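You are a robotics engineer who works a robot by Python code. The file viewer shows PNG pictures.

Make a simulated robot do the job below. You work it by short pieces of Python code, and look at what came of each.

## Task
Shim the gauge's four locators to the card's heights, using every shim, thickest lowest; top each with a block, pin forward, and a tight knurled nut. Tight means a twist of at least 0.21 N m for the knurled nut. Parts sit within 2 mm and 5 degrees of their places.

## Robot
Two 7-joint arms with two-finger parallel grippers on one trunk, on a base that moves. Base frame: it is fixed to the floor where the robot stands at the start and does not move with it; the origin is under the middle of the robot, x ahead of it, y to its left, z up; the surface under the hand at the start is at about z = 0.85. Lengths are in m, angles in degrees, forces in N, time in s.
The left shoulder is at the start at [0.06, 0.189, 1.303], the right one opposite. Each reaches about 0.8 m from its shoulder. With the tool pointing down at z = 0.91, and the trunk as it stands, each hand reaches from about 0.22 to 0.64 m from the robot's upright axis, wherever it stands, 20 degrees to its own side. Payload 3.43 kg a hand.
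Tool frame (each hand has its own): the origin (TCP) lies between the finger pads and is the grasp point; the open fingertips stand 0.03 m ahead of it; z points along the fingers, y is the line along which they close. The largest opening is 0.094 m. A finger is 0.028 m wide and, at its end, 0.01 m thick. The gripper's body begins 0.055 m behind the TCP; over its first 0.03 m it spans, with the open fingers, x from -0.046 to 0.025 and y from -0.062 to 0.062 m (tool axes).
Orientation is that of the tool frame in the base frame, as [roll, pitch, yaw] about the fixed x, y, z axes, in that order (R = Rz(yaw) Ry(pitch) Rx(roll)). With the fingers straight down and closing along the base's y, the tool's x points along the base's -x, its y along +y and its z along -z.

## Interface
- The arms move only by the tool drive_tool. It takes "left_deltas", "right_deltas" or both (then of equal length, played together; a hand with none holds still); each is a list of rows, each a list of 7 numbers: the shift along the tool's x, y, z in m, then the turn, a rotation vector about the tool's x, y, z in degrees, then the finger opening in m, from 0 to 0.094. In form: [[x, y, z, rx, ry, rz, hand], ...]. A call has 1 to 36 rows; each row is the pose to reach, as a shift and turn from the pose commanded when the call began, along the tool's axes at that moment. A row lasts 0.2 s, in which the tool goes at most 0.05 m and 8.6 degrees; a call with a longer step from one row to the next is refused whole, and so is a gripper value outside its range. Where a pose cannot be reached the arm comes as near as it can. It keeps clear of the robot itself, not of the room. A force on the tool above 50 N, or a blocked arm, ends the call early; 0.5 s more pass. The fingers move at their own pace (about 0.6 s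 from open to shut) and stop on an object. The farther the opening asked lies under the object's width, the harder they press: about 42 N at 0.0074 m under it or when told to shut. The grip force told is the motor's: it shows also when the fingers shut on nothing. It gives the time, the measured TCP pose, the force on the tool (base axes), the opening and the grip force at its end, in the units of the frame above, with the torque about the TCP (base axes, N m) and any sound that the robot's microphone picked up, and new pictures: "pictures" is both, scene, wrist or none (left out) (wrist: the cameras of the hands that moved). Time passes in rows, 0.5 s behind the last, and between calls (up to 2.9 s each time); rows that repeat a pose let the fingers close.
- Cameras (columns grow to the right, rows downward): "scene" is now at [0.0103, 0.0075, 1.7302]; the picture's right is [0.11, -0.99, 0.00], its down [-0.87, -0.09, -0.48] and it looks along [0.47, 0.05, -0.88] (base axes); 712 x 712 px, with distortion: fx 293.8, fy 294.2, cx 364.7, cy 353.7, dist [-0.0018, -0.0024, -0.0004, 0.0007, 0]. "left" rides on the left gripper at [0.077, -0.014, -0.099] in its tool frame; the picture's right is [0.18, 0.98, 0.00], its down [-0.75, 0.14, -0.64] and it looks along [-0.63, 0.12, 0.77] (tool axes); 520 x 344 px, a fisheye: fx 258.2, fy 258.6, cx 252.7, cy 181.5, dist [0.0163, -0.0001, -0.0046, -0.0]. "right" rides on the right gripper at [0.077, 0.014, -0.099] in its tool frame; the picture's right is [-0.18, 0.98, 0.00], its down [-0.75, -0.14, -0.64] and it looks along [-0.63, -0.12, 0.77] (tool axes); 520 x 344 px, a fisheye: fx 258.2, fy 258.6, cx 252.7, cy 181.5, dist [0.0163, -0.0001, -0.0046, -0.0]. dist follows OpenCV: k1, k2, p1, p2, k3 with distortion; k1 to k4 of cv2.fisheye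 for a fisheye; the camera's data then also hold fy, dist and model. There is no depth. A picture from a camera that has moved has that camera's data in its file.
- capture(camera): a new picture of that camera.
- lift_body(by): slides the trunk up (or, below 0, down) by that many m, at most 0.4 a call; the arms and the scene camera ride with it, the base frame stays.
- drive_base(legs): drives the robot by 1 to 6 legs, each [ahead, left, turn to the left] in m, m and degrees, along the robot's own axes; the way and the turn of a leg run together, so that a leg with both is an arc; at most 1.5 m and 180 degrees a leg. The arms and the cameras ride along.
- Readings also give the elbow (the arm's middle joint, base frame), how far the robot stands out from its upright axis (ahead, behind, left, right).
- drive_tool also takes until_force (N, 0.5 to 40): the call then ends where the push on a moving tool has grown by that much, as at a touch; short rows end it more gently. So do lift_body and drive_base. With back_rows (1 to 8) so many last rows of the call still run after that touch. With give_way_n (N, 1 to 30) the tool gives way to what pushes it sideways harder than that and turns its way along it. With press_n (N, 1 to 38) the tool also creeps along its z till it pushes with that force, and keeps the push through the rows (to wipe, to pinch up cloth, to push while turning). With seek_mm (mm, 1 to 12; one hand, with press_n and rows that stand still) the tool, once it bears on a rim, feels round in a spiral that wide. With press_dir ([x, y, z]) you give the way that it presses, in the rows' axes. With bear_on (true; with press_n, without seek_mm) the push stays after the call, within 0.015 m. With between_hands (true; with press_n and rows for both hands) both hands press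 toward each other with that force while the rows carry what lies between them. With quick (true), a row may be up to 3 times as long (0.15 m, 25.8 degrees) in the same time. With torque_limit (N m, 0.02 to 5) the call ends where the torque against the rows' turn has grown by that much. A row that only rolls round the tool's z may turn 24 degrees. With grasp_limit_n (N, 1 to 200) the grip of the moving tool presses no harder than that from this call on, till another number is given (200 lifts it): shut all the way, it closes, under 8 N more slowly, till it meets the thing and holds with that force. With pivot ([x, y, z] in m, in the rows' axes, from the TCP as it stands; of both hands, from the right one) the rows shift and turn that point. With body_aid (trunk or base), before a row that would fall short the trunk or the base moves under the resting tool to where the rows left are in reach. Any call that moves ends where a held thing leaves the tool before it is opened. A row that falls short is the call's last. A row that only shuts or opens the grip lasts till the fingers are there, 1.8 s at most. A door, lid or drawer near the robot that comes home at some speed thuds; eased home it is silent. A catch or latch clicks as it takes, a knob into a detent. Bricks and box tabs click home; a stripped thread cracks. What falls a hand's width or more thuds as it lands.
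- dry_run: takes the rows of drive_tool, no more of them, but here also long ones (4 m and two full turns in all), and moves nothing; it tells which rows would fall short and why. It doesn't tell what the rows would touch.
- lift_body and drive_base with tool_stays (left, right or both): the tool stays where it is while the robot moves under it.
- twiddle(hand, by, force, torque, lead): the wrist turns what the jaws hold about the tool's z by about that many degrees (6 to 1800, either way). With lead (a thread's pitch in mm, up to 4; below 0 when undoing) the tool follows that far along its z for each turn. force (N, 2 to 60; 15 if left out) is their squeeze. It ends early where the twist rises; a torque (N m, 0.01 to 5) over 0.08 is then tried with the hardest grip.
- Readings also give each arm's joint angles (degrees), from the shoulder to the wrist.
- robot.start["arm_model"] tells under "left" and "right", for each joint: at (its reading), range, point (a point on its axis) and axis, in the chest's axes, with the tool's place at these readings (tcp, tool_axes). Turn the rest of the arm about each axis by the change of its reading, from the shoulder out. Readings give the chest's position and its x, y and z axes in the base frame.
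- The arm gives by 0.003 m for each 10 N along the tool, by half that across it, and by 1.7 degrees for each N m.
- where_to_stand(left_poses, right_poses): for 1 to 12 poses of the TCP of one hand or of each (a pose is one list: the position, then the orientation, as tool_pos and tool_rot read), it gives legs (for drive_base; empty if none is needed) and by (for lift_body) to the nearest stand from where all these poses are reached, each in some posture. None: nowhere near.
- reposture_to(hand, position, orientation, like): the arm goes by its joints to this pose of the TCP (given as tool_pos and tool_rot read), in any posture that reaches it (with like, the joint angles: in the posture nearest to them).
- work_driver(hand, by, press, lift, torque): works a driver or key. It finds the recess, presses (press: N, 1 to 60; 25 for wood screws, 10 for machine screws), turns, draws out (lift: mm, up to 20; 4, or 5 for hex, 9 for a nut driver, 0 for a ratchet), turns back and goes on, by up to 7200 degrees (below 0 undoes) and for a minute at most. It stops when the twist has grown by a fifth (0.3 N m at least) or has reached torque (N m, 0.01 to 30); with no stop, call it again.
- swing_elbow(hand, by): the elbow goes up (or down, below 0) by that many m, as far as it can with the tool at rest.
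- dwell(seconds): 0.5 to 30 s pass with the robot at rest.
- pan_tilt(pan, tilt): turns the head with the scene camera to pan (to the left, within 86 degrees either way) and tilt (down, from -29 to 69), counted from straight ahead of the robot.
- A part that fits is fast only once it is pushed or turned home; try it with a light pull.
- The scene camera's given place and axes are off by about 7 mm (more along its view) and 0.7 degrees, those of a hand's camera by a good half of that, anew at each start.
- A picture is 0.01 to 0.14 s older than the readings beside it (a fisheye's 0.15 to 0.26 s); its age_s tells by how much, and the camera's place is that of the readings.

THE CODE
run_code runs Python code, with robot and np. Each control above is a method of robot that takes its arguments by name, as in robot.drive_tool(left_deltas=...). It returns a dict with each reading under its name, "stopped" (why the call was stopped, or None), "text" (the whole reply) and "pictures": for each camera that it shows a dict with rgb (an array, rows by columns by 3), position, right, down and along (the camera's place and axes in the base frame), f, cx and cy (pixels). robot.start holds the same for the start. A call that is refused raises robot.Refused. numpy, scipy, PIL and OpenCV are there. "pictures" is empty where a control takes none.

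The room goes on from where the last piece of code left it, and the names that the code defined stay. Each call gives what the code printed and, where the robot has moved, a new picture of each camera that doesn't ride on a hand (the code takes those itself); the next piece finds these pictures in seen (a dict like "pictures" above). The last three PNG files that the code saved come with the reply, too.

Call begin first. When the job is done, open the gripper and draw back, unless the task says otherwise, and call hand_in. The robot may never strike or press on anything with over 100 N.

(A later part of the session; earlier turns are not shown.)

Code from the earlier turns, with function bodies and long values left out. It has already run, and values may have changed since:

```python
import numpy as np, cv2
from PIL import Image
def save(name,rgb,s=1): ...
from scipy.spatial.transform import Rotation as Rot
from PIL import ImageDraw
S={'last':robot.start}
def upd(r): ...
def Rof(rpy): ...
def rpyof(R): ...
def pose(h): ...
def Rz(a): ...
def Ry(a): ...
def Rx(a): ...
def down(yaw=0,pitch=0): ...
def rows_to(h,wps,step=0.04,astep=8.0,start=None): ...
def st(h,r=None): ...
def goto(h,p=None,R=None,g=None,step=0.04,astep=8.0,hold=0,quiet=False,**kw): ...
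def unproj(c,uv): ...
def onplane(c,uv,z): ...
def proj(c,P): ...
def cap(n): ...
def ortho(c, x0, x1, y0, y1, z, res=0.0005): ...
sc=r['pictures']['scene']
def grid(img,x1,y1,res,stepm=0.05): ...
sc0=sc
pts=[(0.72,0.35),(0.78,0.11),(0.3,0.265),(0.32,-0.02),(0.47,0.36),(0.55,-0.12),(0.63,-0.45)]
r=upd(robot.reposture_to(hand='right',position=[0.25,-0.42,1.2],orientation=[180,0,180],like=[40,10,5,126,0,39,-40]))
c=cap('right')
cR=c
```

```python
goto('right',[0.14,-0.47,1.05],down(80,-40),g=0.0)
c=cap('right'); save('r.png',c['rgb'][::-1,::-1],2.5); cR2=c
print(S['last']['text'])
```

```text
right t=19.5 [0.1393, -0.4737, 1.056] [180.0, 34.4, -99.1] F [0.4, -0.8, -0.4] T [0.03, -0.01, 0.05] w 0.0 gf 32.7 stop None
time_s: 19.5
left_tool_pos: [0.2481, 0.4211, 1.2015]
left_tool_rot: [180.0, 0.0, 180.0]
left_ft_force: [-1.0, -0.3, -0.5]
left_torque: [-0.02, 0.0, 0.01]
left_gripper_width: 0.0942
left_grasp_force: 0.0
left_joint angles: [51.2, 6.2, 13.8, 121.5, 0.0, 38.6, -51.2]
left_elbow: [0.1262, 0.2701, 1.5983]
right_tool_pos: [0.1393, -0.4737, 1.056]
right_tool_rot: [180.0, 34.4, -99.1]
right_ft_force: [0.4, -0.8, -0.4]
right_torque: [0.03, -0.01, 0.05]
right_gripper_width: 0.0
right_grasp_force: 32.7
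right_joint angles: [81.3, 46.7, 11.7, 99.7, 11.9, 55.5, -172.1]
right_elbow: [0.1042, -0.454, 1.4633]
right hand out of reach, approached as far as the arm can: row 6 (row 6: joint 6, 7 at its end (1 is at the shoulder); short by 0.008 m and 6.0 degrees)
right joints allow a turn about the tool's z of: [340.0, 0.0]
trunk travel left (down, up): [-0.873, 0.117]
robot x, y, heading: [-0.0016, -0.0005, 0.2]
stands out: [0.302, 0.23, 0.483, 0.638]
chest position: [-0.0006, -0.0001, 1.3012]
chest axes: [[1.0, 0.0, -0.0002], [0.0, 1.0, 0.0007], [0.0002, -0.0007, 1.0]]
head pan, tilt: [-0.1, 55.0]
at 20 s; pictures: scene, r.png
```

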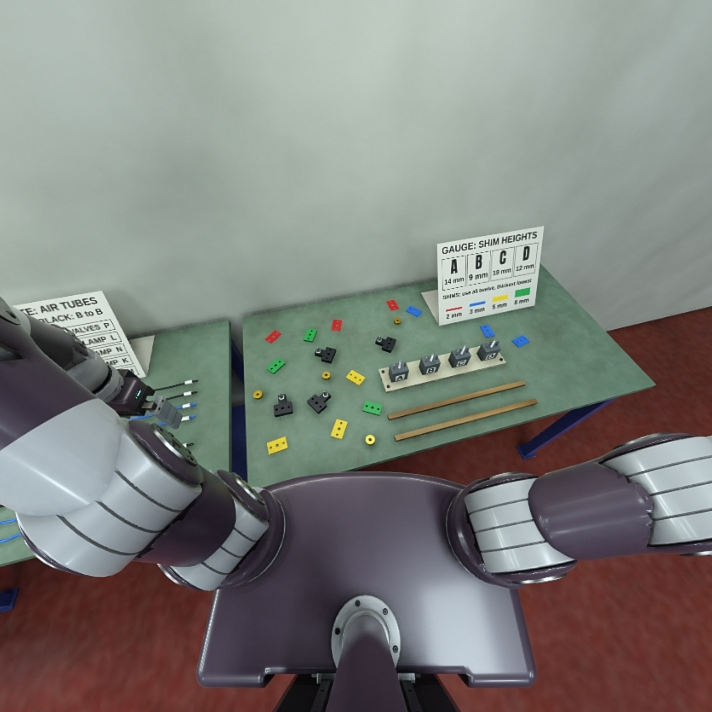

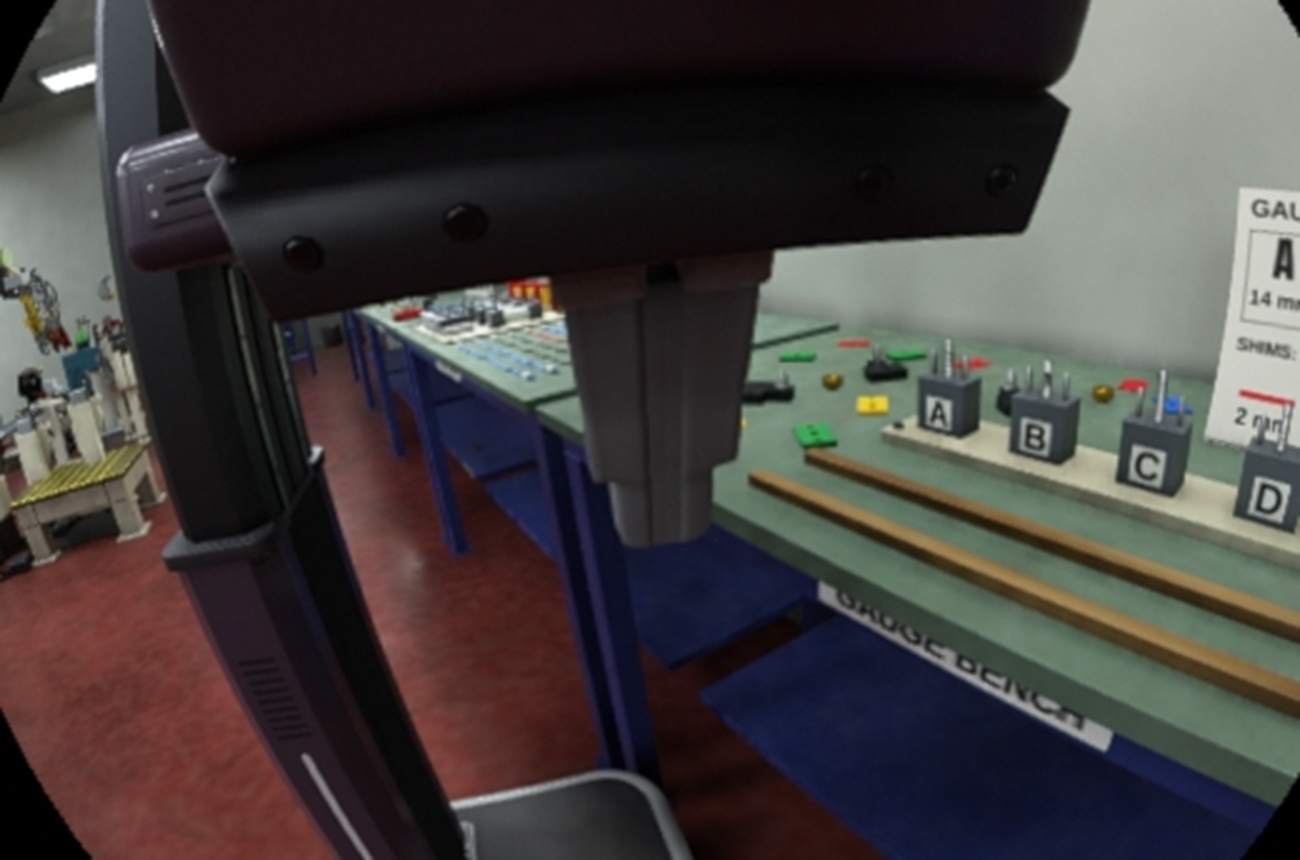

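```python
def unflip(uv,s=2.5): 
    uv=np.array(uv,float).reshape(-1,2); return np.stack([519-((uv[:,0]+.5)/s-.5),343-((uv[:,1]+.5)/s-.5)],1)
def tri(cs,uvs):
    A=np.zeros((3,3));b=np.zeros(3);ds=[]
    for c,uv in zip(cs,uvs):
        d=unproj(c,uv)[0];M=np.eye(3)-np.outer(d,d);A+=M;b+=M@c['position'];ds.append(M)
    P=np.linalg.solve(A,b)
    return P,[round(float(np.linalg.norm(M@(P-c['position']))),4) for M,c in zip(ds,cs)]
print(cR['position'],cR2['position'])
print('shelf corner',tri([cR,cR2],[unflip((705,355)),unflip((700,693))]))
print('nb shelf corner',tri([cR,cR2],[unflip((678,328)),unflip((670,666))]))
print('base corner',tri([cR,cR2],[unflip((635,428)),unflip((640,777))]))
for z in (0.2,0.3,0.4,0.5):
    print(z,onplane(cR,unflip([(705,355),(850,565),(1050,845),(682,580),(660,450),(420,610),(560,645),(490,590),(484,465)]),z)[:,:2].round(3).tolist())
print('leg',onplane(cR2,unflip([(600,765),(655,775)]),0.0))
print('leg right',onplane(sc0,[(524,456)],0.0))
print('bench corners',onplane(sc0,[(654,384),(243,318),(247,470),(340,473)],0.85))
goto('right',[0.25,-0.42,1.2],down(0),g=0.094)
```

```text
[ 0.1031 -0.5787  1.1977] [ 0.1052 -0.5886  1.0953]
shelf corner (array([0.35617357, 0.31724383, 0.25839807]), [0.013, 0.013])
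nb shelf corner (array([0.29035842, 0.26267704, 0.39221861]), [0.0158, 0.0158])
base corner (array([0.18660948, 0.12691861, 0.29306772]), [0.0149, 0.0149])
0.2 [[0.36, 0.382], [0.502, -0.16], [0.679, -0.732], [0.209, -0.128], [0.22, 0.147], [-0.243, -0.119], [-0.006, -0.21], [-0.116, -0.096], [-0.121, 0.17]]
0.3 [[0.335, 0.285], [0.462, -0.202], [0.621, -0.717], [0.199, -0.173], [0.208, 0.074], [-0.208, -0.165], [0.005, -0.247], [-0.094, -0.144], [-0.099, 0.095]]
0.4 [[0.309, 0.189], [0.422, -0.244], [0.563, -0.702], [0.188, -0.218], [0.197, 0.002], [-0.173, -0.211], [0.016, -0.284], [-0.072, -0.192], [-0.076, 0.02]]
0.5 [[0.283, 0.093], [0.382, -0.286], [0.506, -0.686], [0.177, -0.263], [0.185, -0.071], [-0.139, -0.257], [0.027, -0.321], [-0.05, -0.241], [-0.054, -0.055]]
leg [[0.16073447 0.44318826 0.        ]
 [0.2656907  0.3696347  0.        ]]
leg right [[ 0.50739882 -0.92579066  0.        ]]
bench corners [[ 0.50975769 -0.99801593  0.85      ]
 [ 0.81480416  0.49028529  0.85      ]
 [ 0.22885337  0.34047292  0.85      ]
 [ 0.22064191  0.0707534   0.85      ]]
right t=22.3 [0.2493, -0.4178, 1.1994] [-179.6, -0.1, 180.0] F [0.1, -0.4, 0.1] T [0.0, 0.01, -0.01] w 0.0941 gf 0.1 stop None
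at 22 s; pictures: scene
```

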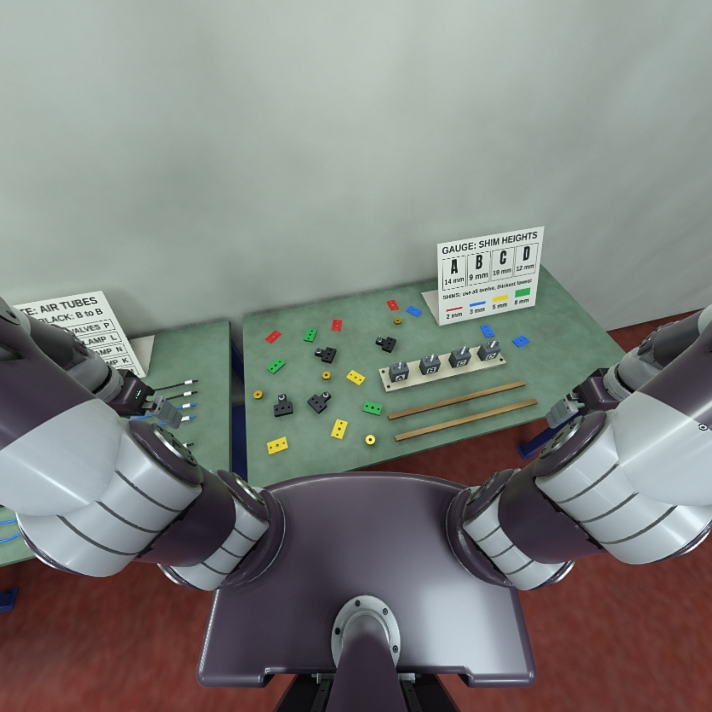

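```python
goto('left',[0.40,0.2,1.05],down(14))
goto('left',[0.42,0.27,0.95],down(14))
upd(robot.dwell(seconds=0.5))
c=cap('left'); save('l.png',c['rgb'][::-1,::-1],2.5); c1=c
goto('left',[0.42,0.0,0.97],down(0))
goto('left',[0.425,-0.025,0.92],down(-10))
upd(robot.dwell(seconds=0.5))
c=cap('left'); save('l2.png',c['rgb'][::-1,::-1],2.5); c2=c
print(S['last']['text'])
```

```text
left t=24.9 [0.4002, 0.1978, 1.0477] [-180.0, 0.0, -166.2] F [0.1, -0.4, 1.3] T [0.05, 0.0, 0.01] w 0.0942 gf 0.1 stop None
left t=26.2 [0.4213, 0.2714, 0.9511] [-179.9, 0.0, -166.1] F [-0.2, 0.1, -1.4] T [-0.02, 0.01, 0.0] w 0.0942 gf 0.1 stop None
left t=29.4 [0.4182, -0.0005, 0.9692] [180.0, 0.2, -179.9] F [-0.4, 0.2, -0.3] T [0.0, -0.03, 0.07] w 0.0942 gf 0.1 stop None
left t=30.3 [0.4237, -0.0261, 0.9191] [179.6, -0.3, 169.9] F [-1.1, -0.2, 0.1] T [-0.05, -0.03, 0.01] w 0.0942 gf 0.0 stop None
time_s: 30.8
left_tool_pos: [0.4236, -0.026, 0.9191]
left_tool_rot: [179.6, -0.3, 169.9]
left_ft_force: [0.2, -0.5, -0.8]
left_mean force: [-0.2, -0.08, -0.16]
left_torque: [0.01, 0.0, 0.01]
left_gripper_width: 0.0942
left_grasp_force: 0.0
left_joint angles: [-30.4, 59.9, 22.3, 78.4, -0.5, 19.6, 20.8]
left_elbow: [0.3176, 0.0374, 1.3661]
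right_tool_pos: [0.2506, -0.4182, 1.2005]
right_tool_rot: [-179.8, -0.1, -179.8]
right_ft_force: [-0.2, 0.3, 0.6]
right_mean force: [-0.02, 0.03, -0.21]
right_torque: [-0.02, -0.01, -0.01]
right_gripper_width: 0.0941
right_grasp_force: 0.1
right_joint angles: [50.3, 10.0, 6.0, 127.1, -0.4, 36.6, -50.1]
right_elbow: [0.1255, -0.2724, 1.6033]
trunk travel left (down, up): [-0.874, 0.116]
robot x, y, heading: [-0.0016, -0.0005, 0.2]
stands out: [0.478, 0.23, 0.277, 0.481]
chest position: [0.0026, -0.0017, 1.3016]
chest axes: [[1.0, 0.0, -0.0015], [0.0, 1.0, 0.0015], [0.0015, -0.0015, 1.0]]
head pan, tilt: [-0.1, 55.0]
at 31 s; pictures: scene, l.png, l2.png
```

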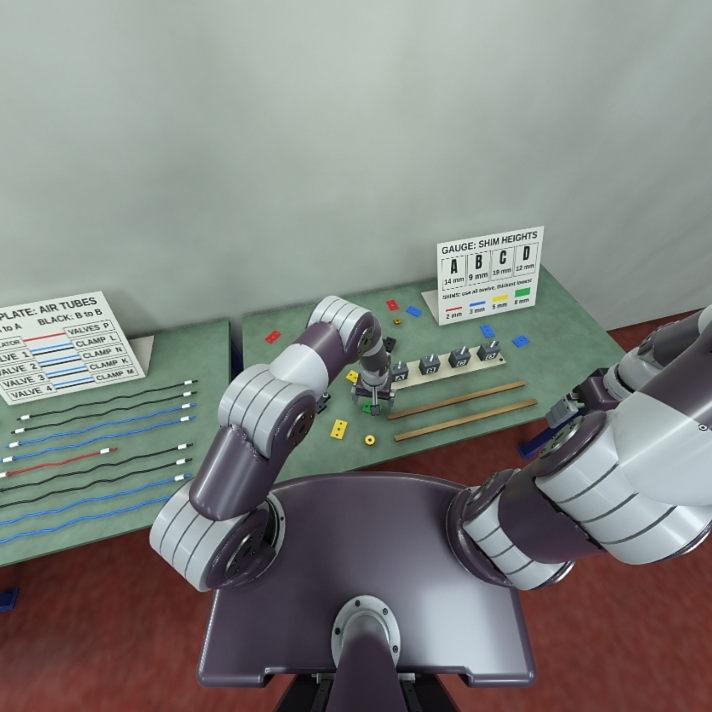

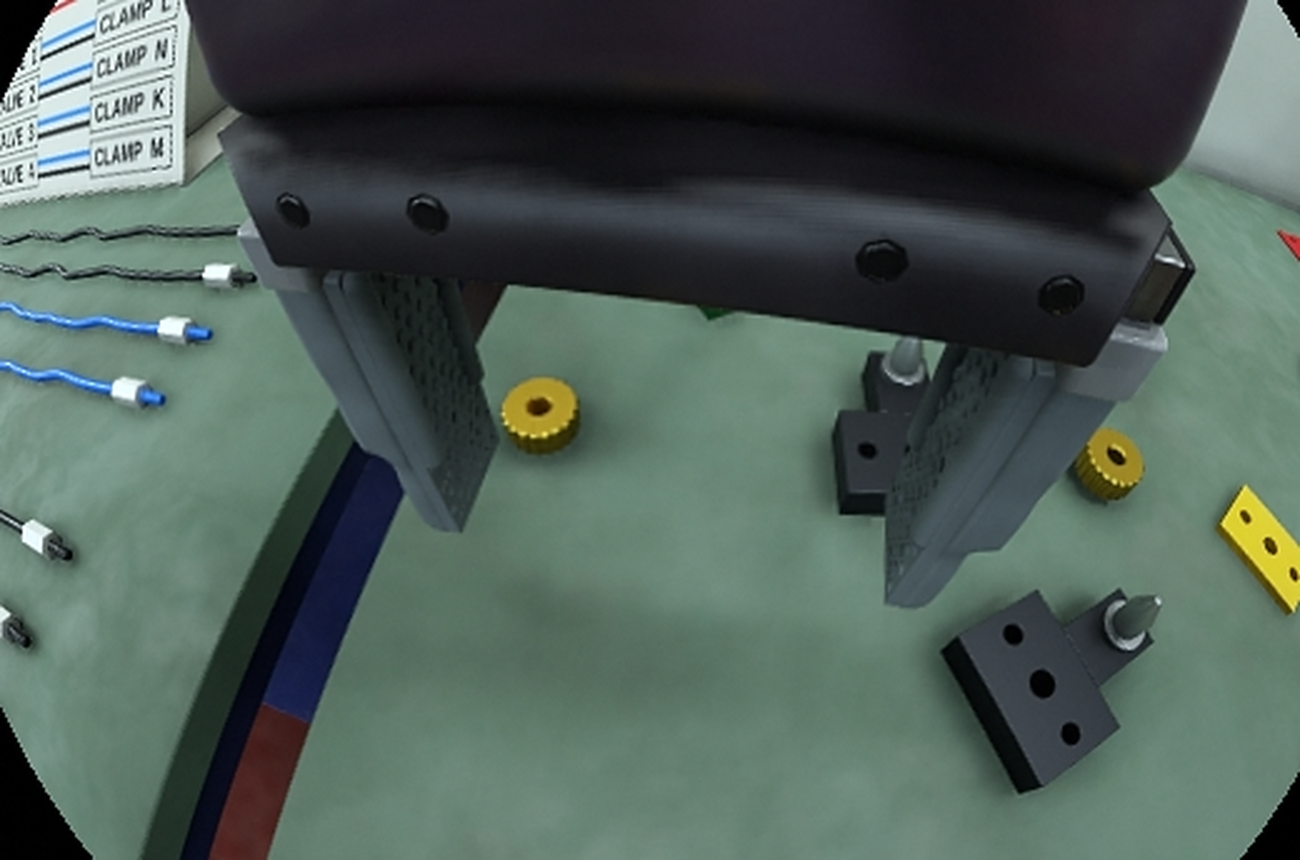

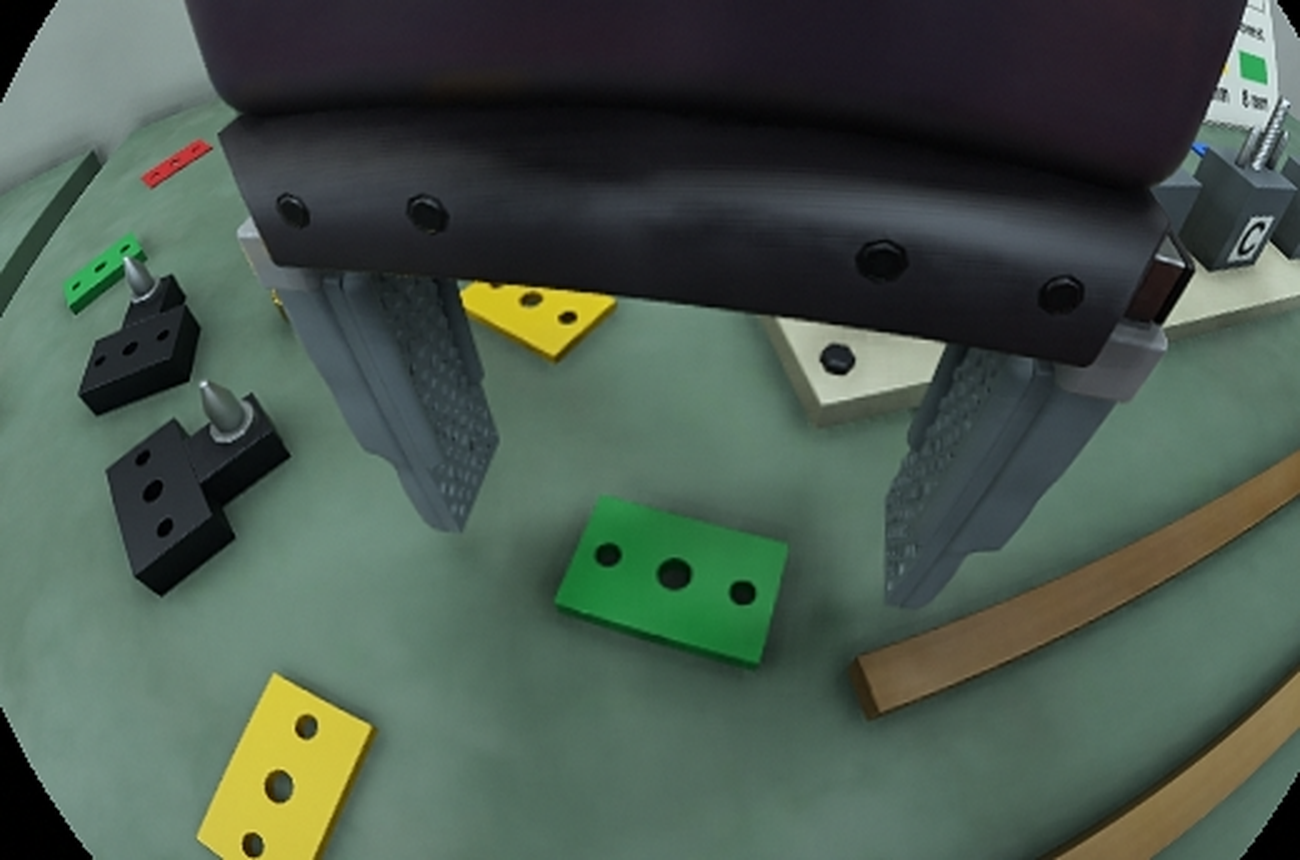

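```python
print(onplane(c1,unflip([(540,405),(1042,684),(868,450),(905,372),(1115,455)]),0.868).round(3))
print(onplane(c2,unflip([(153,490),(130,348),(675,574)]),0.868).round(3))
goto('left',[0.42,0.0,1.1],down(0))
goto('left',[0.25,0.42,1.2],down(0))
sc=cap('scene')
a=grid(ortho(sc0,0.25,0.95,-0.7,0.45,0.85,0.001),0.95,0.45,0.001);b=grid(ortho(sc,0.25,0.95,-0.7,0.45,0.85,0.001),0.95,0.45,0.001)
save('o.png',np.vstack([a,b]))
```

```text
[[0.468 0.344 0.868]
 [0.435 0.149 0.868]
 [0.499 0.227 0.868]
 [0.543 0.222 0.868]
 [0.54  0.125 0.868]]
[[ 0.433  0.15   0.868]
 [ 0.502  0.211  0.868]
 [ 0.416 -0.026  0.868]]
left t=32.2 [0.4195, 0.0032, 1.1012] [-179.5, 0.4, -180.0] F [-0.4, 0.0, 0.6] T [0.02, -0.02, 0.0] w 0.0942 gf 0.1 stop None
left t=35.5 [0.2534, 0.4206, 1.2018] [179.9, -0.4, 179.9] F [0.2, 0.6, -0.6] T [0.03, 0.0, 0.02] w 0.0942 gf 0.0 stop None
at 36 s; pictures: scene, o.png
```

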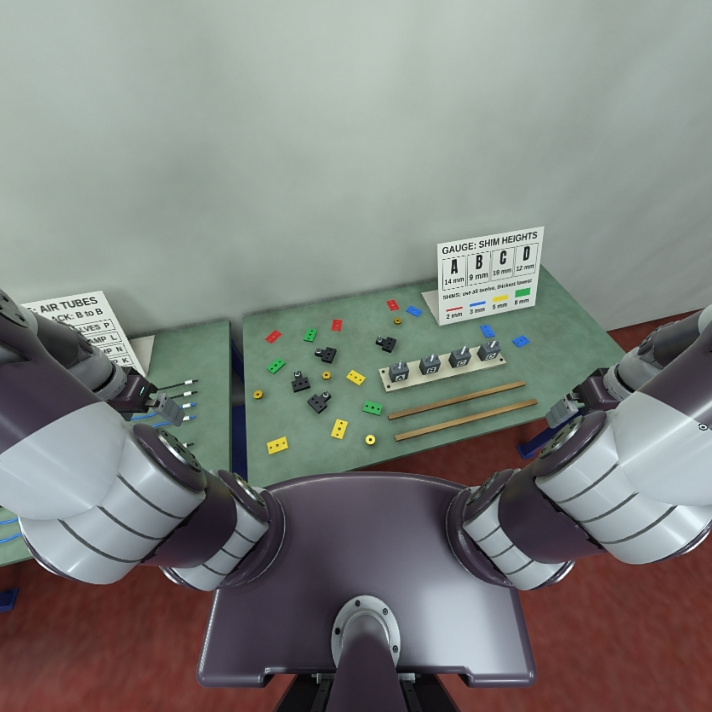

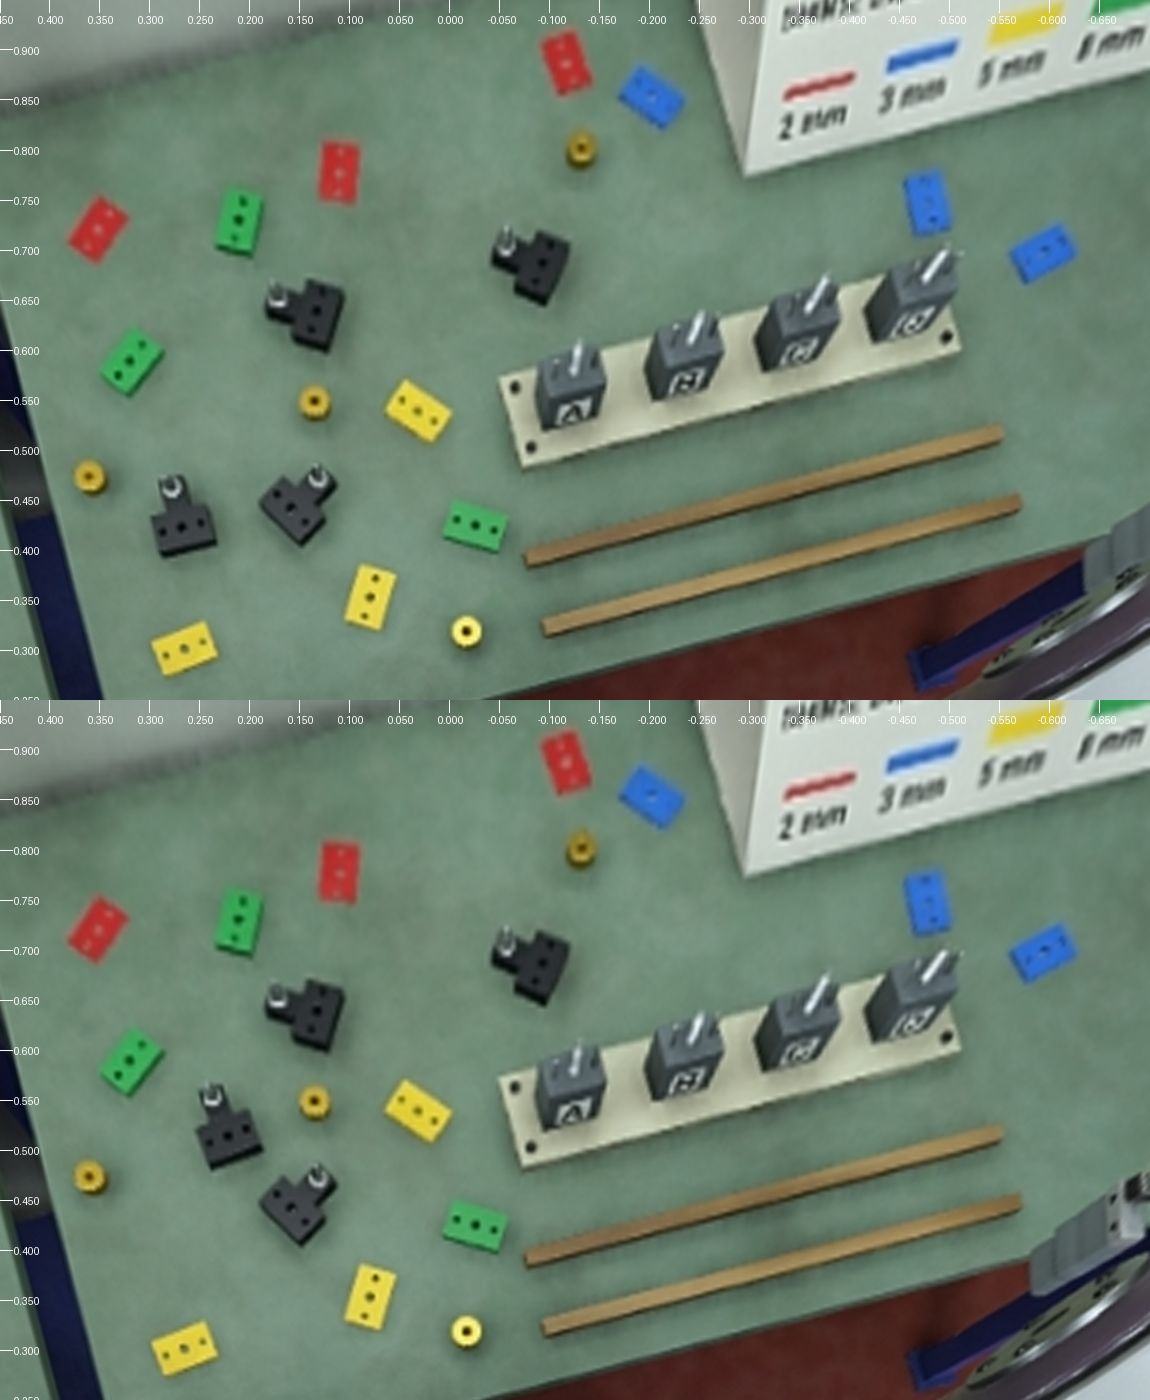

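```python
def look(h='left',d=0.5):
    upd(robot.dwell(seconds=d)); c=cap(h); return c
goto('left',[0.40,0.1,1.05],down(0),quiet=True)
views=[]
plan=[([0.42,0.02,1.0],0,0),([0.42,-0.02,0.95],-40,0),([0.40,0.02,0.96],-80,0),([0.38,0.06,0.95],-110,0),([0.40,0.03,0.98],-50,15),
([0.45,0.03,0.96],0,-20),([0.43,0.03,0.95],30,0),([0.40,0.04,0.96],65,0),([0.39,0.07,0.94],100,0),([0.38,0.08,0.98],60,20),([0.50,0.03,0.95],10,15),([0.44,0.03,1.06],14,0),([0.40,0.0,0.93],-10,0)]
for p,yw,pt in plan:
    goto('left',p,down(yw,pt),quiet=True); c=look(); views.append(c); st('left')
W=np.vstack([np.hstack([v['rgb'][::-1,::-1] for v in views[i:i+3]]) for i in range(0,12,3)])
save('l.png',W)
```

```text
left t=39.9 [0.4212, 0.0193, 1.0005] [-179.8, -0.2, -180.0] F [0.0, 0.0, -0.3] T [-0.01, -0.02, -0.02] w 0.0942 gf 0.1 stop None
left t=42.5 [0.4187, -0.0175, 0.9508] [-179.9, -0.1, 140.1] F [-0.9, 0.0, -0.9] T [-0.01, 0.03, 0.0] w 0.0942 gf 0.2 stop None
left t=44.7 [0.3998, 0.0204, 0.9605] [179.8, 0.2, 100.0] F [0.5, -0.2, -0.5] T [-0.05, 0.01, -0.01] w 0.0942 gf 0.1 stop None
left t=46.5 [0.3797, 0.0606, 0.9495] [-179.8, -0.3, 70.1] F [-0.5, -0.3, 0.0] T [0.0, -0.01, -0.01] w 0.0942 gf 0.1 stop None
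left t=49.2 [0.4014, 0.0292, 0.9811] [-179.9, -14.8, 129.7] F [0.6, 0.1, 0.1] T [-0.05, -0.01, -0.03] w 0.0942 gf 0.1 stop None
left t=51.7 [0.4506, 0.0302, 0.9595] [179.9, 20.1, 180.0] F [0.0, 0.1, 0.5] T [-0.01, 0.02, 0.01] w 0.0942 gf 0.1 stop None
left t=53.6 [0.4303, 0.0302, 0.9494] [180.0, 0.0, -149.9] F [0.2, 0.7, -0.3] T [0.0, 0.03, 0.02] w 0.0942 gf 0.0 stop None
left t=55.5 [0.3984, 0.0398, 0.9613] [-179.8, -0.3, -115.1] F [0.2, 0.0, -0.3] T [0.0, -0.02, -0.03] w 0.0942 gf 0.0 stop None
left t=57.4 [0.3894, 0.0699, 0.9392] [180.0, 0.3, -80.0] F [0.2, 0.0, -0.5] T [0.02, 0.0, -0.03] w 0.0942 gf 0.1 stop None
left t=59.6 [0.3787, 0.0794, 0.9817] [-179.9, -20.1, -119.6] F [-0.2, 0.3, 0.2] T [0.01, 0.0, -0.03] w 0.0942 gf 0.0 stop None
left t=62.2 [0.5025, 0.0295, 0.9478] [179.9, -15.2, -170.2] F [0.5, -0.6, -0.5] T [0.02, 0.0, 0.05] w 0.0942 gf 0.0 stop None
left t=64.0 [0.437, 0.0325, 1.0608] [-179.7, 0.3, -166.2] F [0.7, -0.4, -0.5] T [-0.01, 0.02, 0.03] w 0.0942 gf 0.1 stop None
left t=65.7 [0.3998, -0.0009, 0.9295] [179.8, -0.2, 170.1] F [0.4, -0.3, -0.6] T [0.01, -0.01, 0.0] w 0.0942 gf 0.1 stop None
at 66 s; pictures: scene, l.png
```

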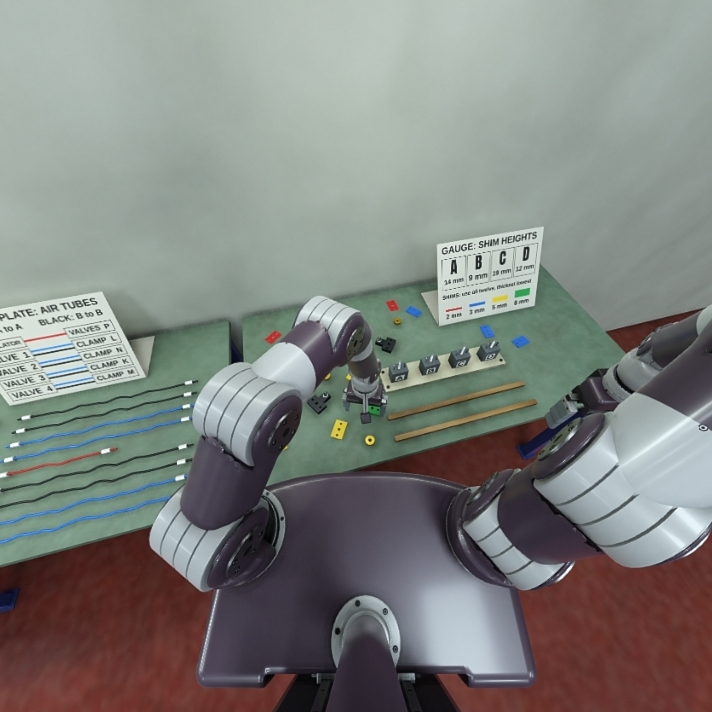

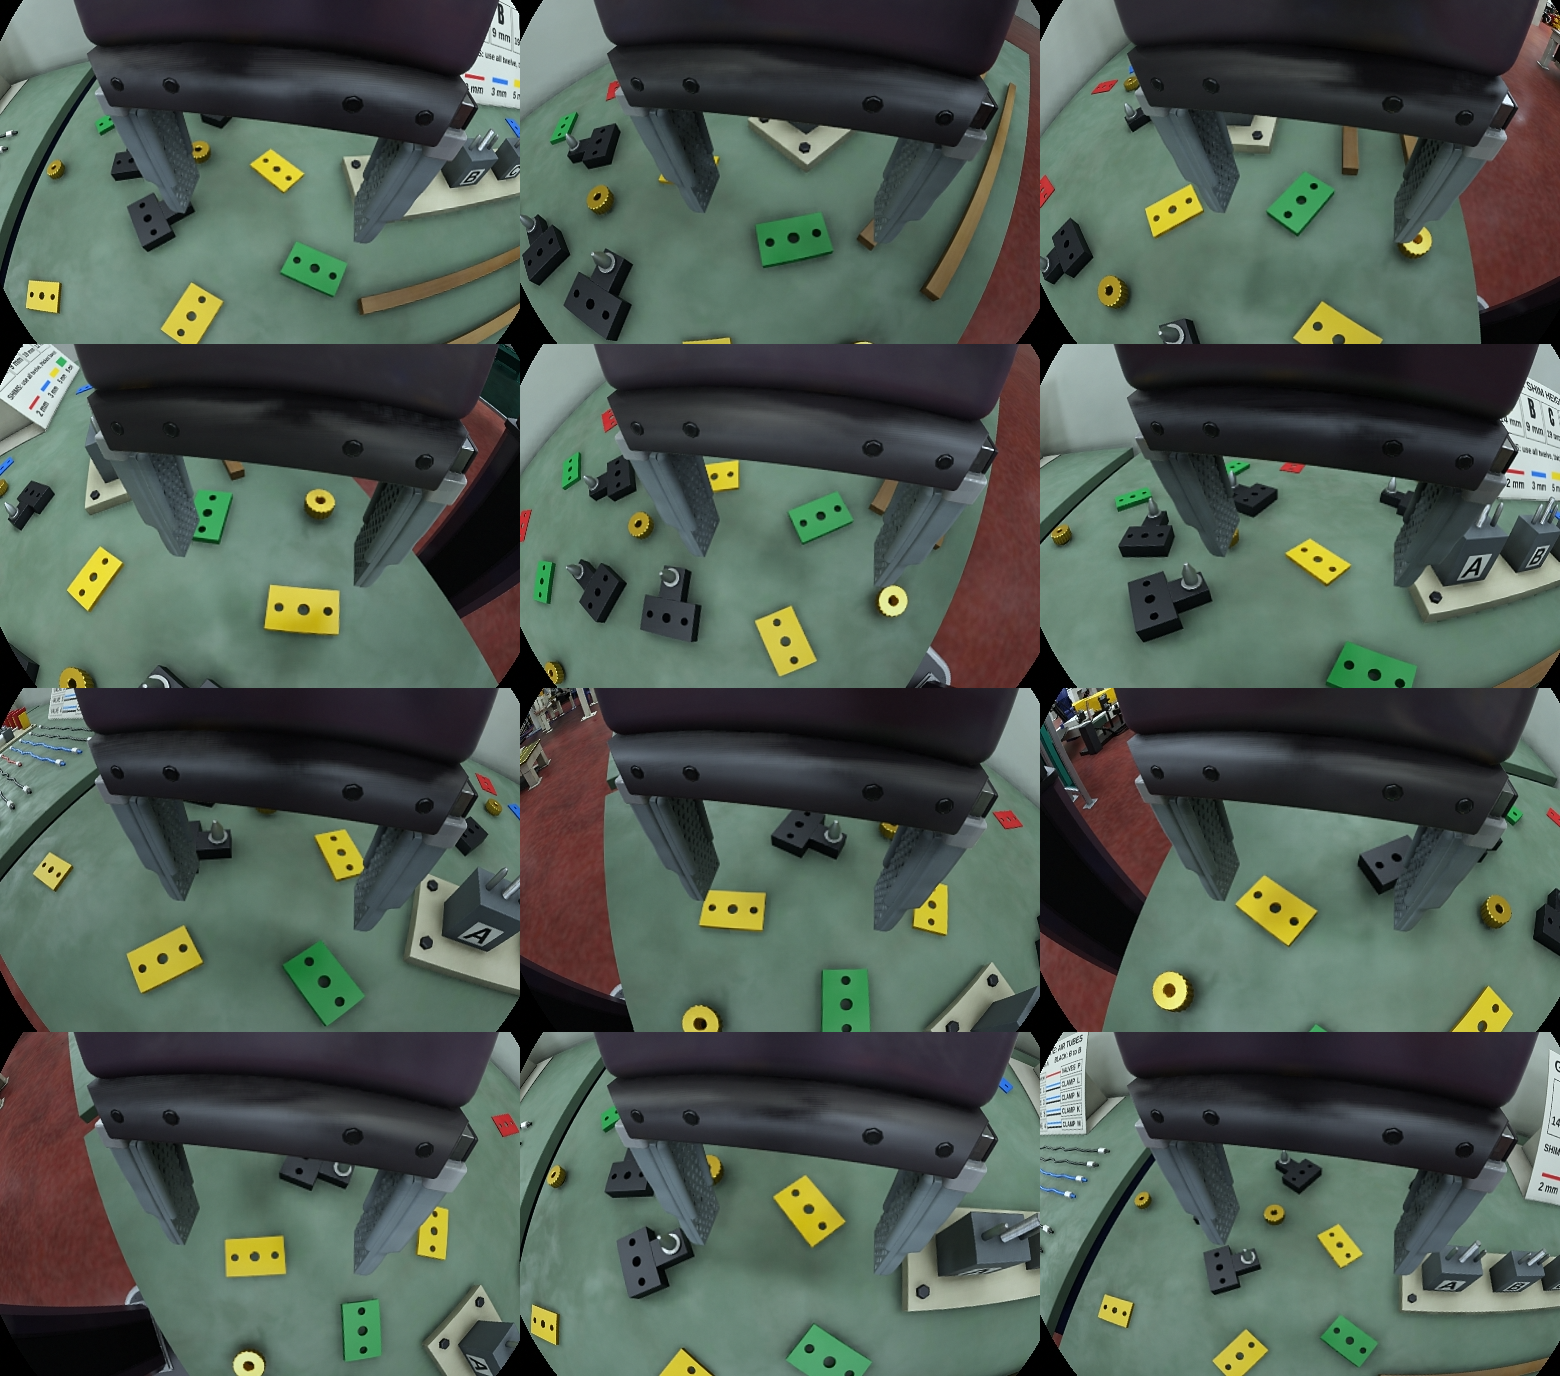

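```python
from scipy.optimize import least_squares
from scipy import ndimage as ndi
def camR(c):
    M=np.stack([c['right'],c['down'],c['along']],1); U,_,Vt=np.linalg.svd(M); return U@Vt
Ts=[];Rs=[]
for c in views:
    p,R=c['tool']; Ts.append(R.T@(c['position']-p)); Rs.append(R.T@camR(c))
Ts=np.array(Ts); Rm=Rot.from_matrix(np.array(Rs)).mean()
print((Ts*1000).round(2)); print(np.degrees((Rm.inv()*Rot.from_matrix(np.array(Rs))).as_rotvec()).round(2))
T0=Ts.mean(0); R0c=Rm.as_matrix()
def cmask(rgb,col):
    a=rgb.astype(float); r,g,b=a[...,0],a[...,1],a[...,2]; s=r+g+b+1
    if col=='yellow': return (r>110)&(g>100)&(b<0.55*g)
    if col=='green': return (g>60)&(r<0.62*g)&(b<0.75*g)
    if col=='red': return (r>90)&(g<0.45*r)&(b<0.5*r)
    if col=='blue': return (b>110)&(r<0.5*b)&(g<0.8*b)
def holes(c,col,P):
    m=cmask(c['rgb'],col); lab,n=ndi.label(m); uv=proj(c,P)[0]
    best=None
    for i in range(1,n+1):
        mm=lab==i
        if mm.sum()<200: continue
        cy,cx=ndi.center_of_mass(mm); d=np.hypot(cx-uv[0],cy-uv[1])
        if d<35 and (best is None or d<best[0]): best=(d,mm)
    if best is None: return []
    mm=best[1]; f=ndi.binary_fill_holes(mm); hl,k=ndi.label(f&~mm); out=[]
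    for j in range(1,k+1):
        h=hl==j
        if h.sum()<10: continue
        cy,cx=ndi.center_of_mass(h); out.append((cx,cy,h.sum()))
    return out
objs=[('green',[0.416,-0.026,0.858]),('yellow',[0.35,0.075,0.855]),('yellow',[0.535,0.025,0.855])]
obs=[]
for vi,c in enumerate(views):
    for oi,(col,P) in enumerate(objs):
        hs=holes(c,col,P)
        if len(hs)==3:
            w=onplane(c,[h[:2] for h in hs],P[2]); ax=[1,0,1][oi]; o=np.argsort(w[:,ax])
            for k,j in enumerate(o): obs.append((vi,oi*3+k,np.array(hs[j][:2])))
            print(vi,oi,w[o[1]].round(4))
```

```text
[[  78.44  -15.34  -97.67]
 [  76.21  -13.69  -99.54]
 [  77.27  -13.69 -100.02]
 [  77.18  -13.64 -100.55]
 [  76.25  -13.49  -98.26]
 [  79.62  -13.83  -99.34]
 [  78.86  -13.81  -96.8 ]
 [  77.06  -14.44  -97.45]
 [  76.27  -15.1   -99.5 ]
 [  75.45  -15.39  -98.76]
 [  78.93  -14.36  -98.27]
 [  76.46  -14.15  -98.53]
 [  76.    -15.2   -98.39]]
[[-0.12 -0.09 -0.03]
 [ 0.01  0.13  0.1 ]
 [ 0.01 -0.1   0.11]
 [ 0.09  0.03 -0.08]
 [ 0.11 -0.06  0.03]
 [-0.07  0.03 -0.13]
 [ 0.02  0.01 -0.12]
 [-0.08  0.17 -0.12]
 [ 0.08  0.01 -0.02]
 [-0.13 -0.13  0.02]
 [-0.06  0.06  0.03]
 [ 0.04 -0.01  0.2 ]
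 [ 0.1  -0.05  0.02]]
0 0 [ 0.4203 -0.0288  0.858 ]
0 1 [0.3514 0.0744 0.855 ]
0 2 [0.5339 0.0265 0.855 ]
1 0 [ 0.4206 -0.0236  0.858 ]
2 0 [ 0.4214 -0.0211  0.858 ]
2 2 [0.5362 0.0357 0.855 ]
3 0 [ 0.4246 -0.0199  0.858 ]
3 1 [0.3554 0.0848 0.855 ]
3 2 [0.5397 0.037  0.855 ]
4 0 [ 0.4222 -0.0248  0.858 ]
4 1 [0.3528 0.0799 0.855 ]
5 2 [0.5329 0.0282 0.855 ]
6 0 [ 0.4223 -0.0302  0.858 ]
6 1 [0.354  0.0725 0.855 ]
6 2 [0.536  0.0254 0.855 ]
7 1 [0.3576 0.0743 0.855 ]
8 1 [0.3611 0.0766 0.855 ]
9 0 [ 0.428  -0.0301  0.858 ]
9 1 [0.3582 0.0746 0.855 ]
10 2 [0.5357 0.0269 0.855 ]
11 0 [ 0.4222 -0.0278  0.858 ]
11 1 [0.3532 0.076  0.855 ]
11 2 [0.5365 0.0279 0.855 ]
12 0 [ 0.4209 -0.0285  0.858 ]
12 1 [0.3519 0.0753 0.855 ]
at 66 s; pictures: none, as the robot has not moved
```

```python
def mk(c,p,R):
    d=dict(c); d['position']=p; d['right'],d['down'],d['along']=R[:,0],R[:,1],R[:,2]; return d
def ba(src):
    base=[]
    for c in views:
        if src=='cam': base.append((np.array(c['position']),camR(c)))
        else:
            p,R=c['tool']; base.append((p+R@T0,R@R0c))
    X0=np.zeros((9,3))
    for k in range(9):
        X0[k]=np.mean([onplane(views[v],uv,0.856)[0] for v,j,uv in obs if j==k],0)
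    def f(x):
        dR=Rot.from_rotvec(x[3:6]).as_matrix(); X=x[6:].reshape(9,3); res=[]
        for v,j,uv in obs:
            p,R=base[v]; res.append(proj(mk(views[v],p+R@x[:3],R@dR),X[j])[0]-uv)
        return np.concatenate(res)
    s=least_squares(f,np.r_[np.zeros(6),X0.ravel()],x_scale=1e-3)
    print(src,'rms',np.sqrt(np.mean(s.fun**2)),'dt',s.x[:3]*1000,'dr',np.degrees(s.x[3:6])); print(s.x[6:].reshape(9,3).round(4))
    return s
s1=ba('cam'); s2=ba('tool')
```

```text
cam rms 0.7769224491152128 dt [4.77152311 3.97638075 6.72985391] dr [ 0.47644894 -0.54052016 -0.17066462]
[[ 0.4201 -0.0427  0.8557]
 [ 0.4257 -0.0246  0.8559]
 [ 0.4314 -0.0064  0.8554]
 [ 0.3391  0.0841  0.8529]
 [ 0.3572  0.0788  0.8529]
 [ 0.3753  0.0735  0.8531]
 [ 0.5283  0.0154  0.8522]
 [ 0.5391  0.031   0.852 ]
 [ 0.5502  0.0467  0.8517]]
tool rms 0.6543176155668224 dt [2.89094067 5.38222371 1.66190865] dr [ 0.11699419 -0.10564522  0.04737151]
[[ 0.4199 -0.0431  0.859 ]
 [ 0.4255 -0.0247  0.8593]
 [ 0.4312 -0.0063  0.859 ]
 [ 0.3382  0.0849  0.8565]
 [ 0.3565  0.0795  0.8564]
 [ 0.3749  0.0741  0.8566]
 [ 0.5302  0.0155  0.8554]
 [ 0.5412  0.0313  0.8552]
 [ 0.5523  0.0473  0.8549]]
at 66 s; pictures: none, as the robot has not moved
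```

```python
goto('left',[0.40,0.1,1.12],down(0),quiet=True)
goto('right',[0.12,-0.45,1.3],down(-30),quiet=True)
TH=14.3
def uv2xy(u,v): 
    a=np.radians(TH); return np.array([u*np.cos(a)-v*np.sin(a),u*np.sin(a)+v*np.cos(a)])
def xy2uv(x,y):
    a=np.radians(TH); return np.array([x*np.cos(a)+y*np.sin(a),-x*np.sin(a)+y*np.cos(a)])
def basepose(): return np.array(S['last']['robot x, y, heading'],float)
def base_to(u,v,hd=None,**kw):
    x,y,h=basepose(); tx,ty=uv2xy(u,v); hd=TH if hd is None else hd
    d=Rz(-h)[:2,:2]@np.array([tx-x,ty-y]); legs=[]
    if np.linalg.norm(d)>0.005: legs.append([float(d[0]),float(d[1]),0.0])
    if abs(hd-h)>1: legs.append([0.0,0.0,float(hd-h)])
    if not legs: return
    r=upd(robot.drive_base(legs=legs,**kw)); b=basepose()
    print('base',b,'uv',xy2uv(*b[:2]).round(3),'stop',r['stopped']); return r
base_to(-0.02,-0.35)
base_to(0.05,-0.42)
r=upd(robot.lift_body(by=-0.08)); print(r['text'])
```

```text
base [ 0.0648 -0.334  14.4   ] uv [-0.02 -0.34] stop None
base [ 0.1548 -0.3941 14.6   ] uv [ 0.053 -0.42 ] stop None
time_s: 75.4
left_tool_pos: [0.519, -0.1993, 1.041]
left_tool_rot: [-180.0, 0.0, -165.7]
left_ft_force: [-0.6, 1.0, 0.0]
left_torque: [-0.03, -0.01, 0.04]
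left_gripper_width: 0.0942
left_grasp_force: 0.0
left_joint angles: [-14.2, 14.4, 33.6, 100.2, 0.2, 31.7, 13.9]
left_elbow: [0.3446, -0.1993, 1.457]
right_tool_pos: [0.3944, -0.7953, 1.2104]
right_tool_rot: [179.9, 0.0, 167.4]
right_ft_force: [0.3, 0.3, -0.1]
right_torque: [0.01, 0.01, 0.02]
right_gripper_width: 0.0941
right_grasp_force: 0.0
right_joint angles: [74.5, -2.8, 1.9, 125.8, 0.1, 55.1, -47.5]
right_elbow: [0.2718, -0.5858, 1.5431]
trunk travel left (down, up): [-0.797, 0.193]
robot x, y, heading: [0.1545, -0.3939, 14.6]
stands out: [0.452, 0.259, 0.268, 0.508]
chest position: [0.1552, -0.3972, 1.2235]
chest axes: [[0.9685, 0.2491, -0.0004], [-0.2491, 0.9685, 0.0006], [0.0005, -0.0005, 1.0]]
head pan, tilt: [-0.1, 55.0]
at 75 s; pictures: scene
```

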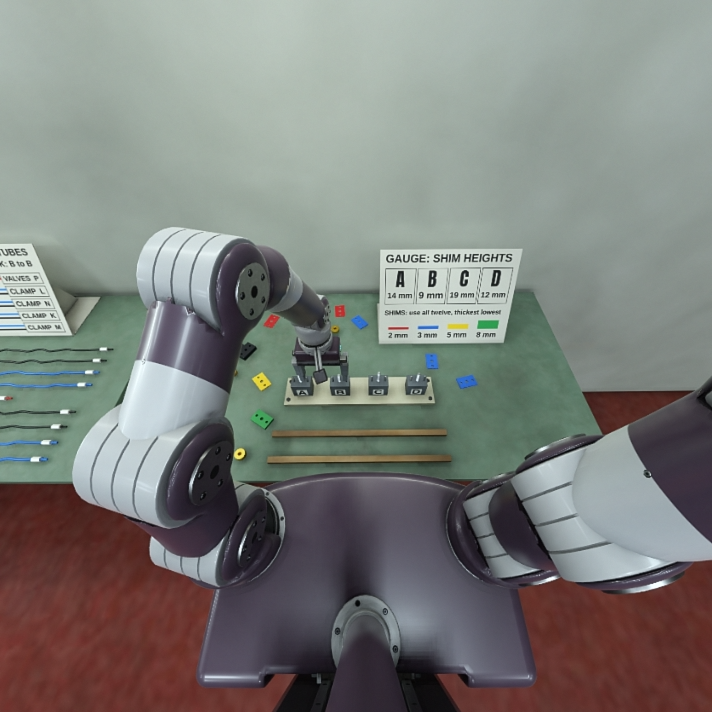

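```python
def P(u,v,z): return np.r_[uv2xy(u,v),z]
gv=[]
plan=[(P(0.5,-0.25,1.02),0,0),(P(0.50,-0.30,1.01),0,-30),(P(0.5,-0.36,1.02),-50,0),(P(0.5,-0.32,1.02),-100,0),(P(0.5,-0.36,1.02),0,0),(P(0.5,-0.36,1.02),50,0),(P(0.51,-0.42,1.02),100,0),(P(0.5,-0.48,1.03),0,0),(P(0.49,-0.55,1.02),0,-20),(P(0.55,-0.42,1.08),0,0),(P(0.5,-0.59,1.02),0,0)]
for p,yw,pt in plan:
    goto('left',p,down(TH+yw,pt),quiet=True); c=look(); gv.append(c); st('left')
save('l.png',gv[0]['rgb'][::-1,::-1],2.5);save('l2.png',gv[1]['rgb'][::-1,::-1],2.5)
W=np.vstack([np.hstack([v['rgb'][::-1,::-1] for v in gv[i:i+3]]) for i in range(2,11,3)])
save('l3.png',W)
```

```text
left t=77.5 [0.5475, -0.1221, 1.0204] [-180.0, 0.0, -165.7] F [-0.1, -0.8, 0.1] T [-0.01, -0.02, -0.03] w 0.0942 gf 0.1 stop None
left t=79.5 [0.5595, -0.1653, 1.0093] [-179.9, 30.0, -165.6] F [0.4, 0.2, 0.1] T [0.0, 0.0, -0.02] w 0.0942 gf 0.2 stop None
left t=82.5 [0.5706, -0.225, 1.0199] [179.8, 0.0, 144.2] F [0.1, 0.1, 0.4] T [0.0, -0.01, 0.02] w 0.0942 gf 0.1 stop None
left t=84.7 [0.5645, -0.1856, 1.0193] [-179.5, -0.1, 94.3] F [0.4, 0.1, 0.3] T [-0.01, 0.01, -0.04] w 0.0942 gf 0.2 stop None
left t=88.4 [0.5735, -0.2254, 1.0205] [180.0, 0.0, -165.8] F [0.4, 0.1, -0.9] T [0.0, -0.04, 0.01] w 0.0942 gf 0.0 stop None
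left t=90.6 [0.5734, -0.2256, 1.0208] [-179.6, 0.0, -115.7] F [-0.3, 0.1, 0.5] T [0.02, 0.01, -0.01] w 0.0942 gf 0.1 stop None
left t=93.6 [0.5987, -0.281, 1.0208] [-179.9, 0.1, -65.6] F [-0.1, -0.1, -0.3] T [0.03, 0.0, 0.0] w 0.0942 gf 0.1 stop None
left t=97.2 [0.6041, -0.3412, 1.0286] [-179.9, -0.4, -165.7] F [0.5, 0.8, 1.0] T [0.02, -0.04, -0.03] w 0.0942 gf 0.1 stop None
left t=98.8 [0.6083, -0.4118, 1.0213] [-179.9, 20.2, -165.3] F [-0.5, -0.2, -1.0] T [0.02, 0.02, 0.01] w 0.0942 gf 0.1 stop None
left t=100.7 [0.638, -0.2707, 1.08] [-179.9, 0.0, -166.1] F [0.2, -0.9, -0.2] T [0.0, -0.04, -0.06] w 0.0942 gf 0.1 stop None
left t=103.4 [0.63, -0.4495, 1.0179] [179.7, -0.1, -165.6] F [0.0, -0.8, -0.5] T [0.0, -0.02, -0.01] w 0.0942 gf 0.2 stop None
at 103 s; pictures: scene, l.png, l2.png, l3.png
```

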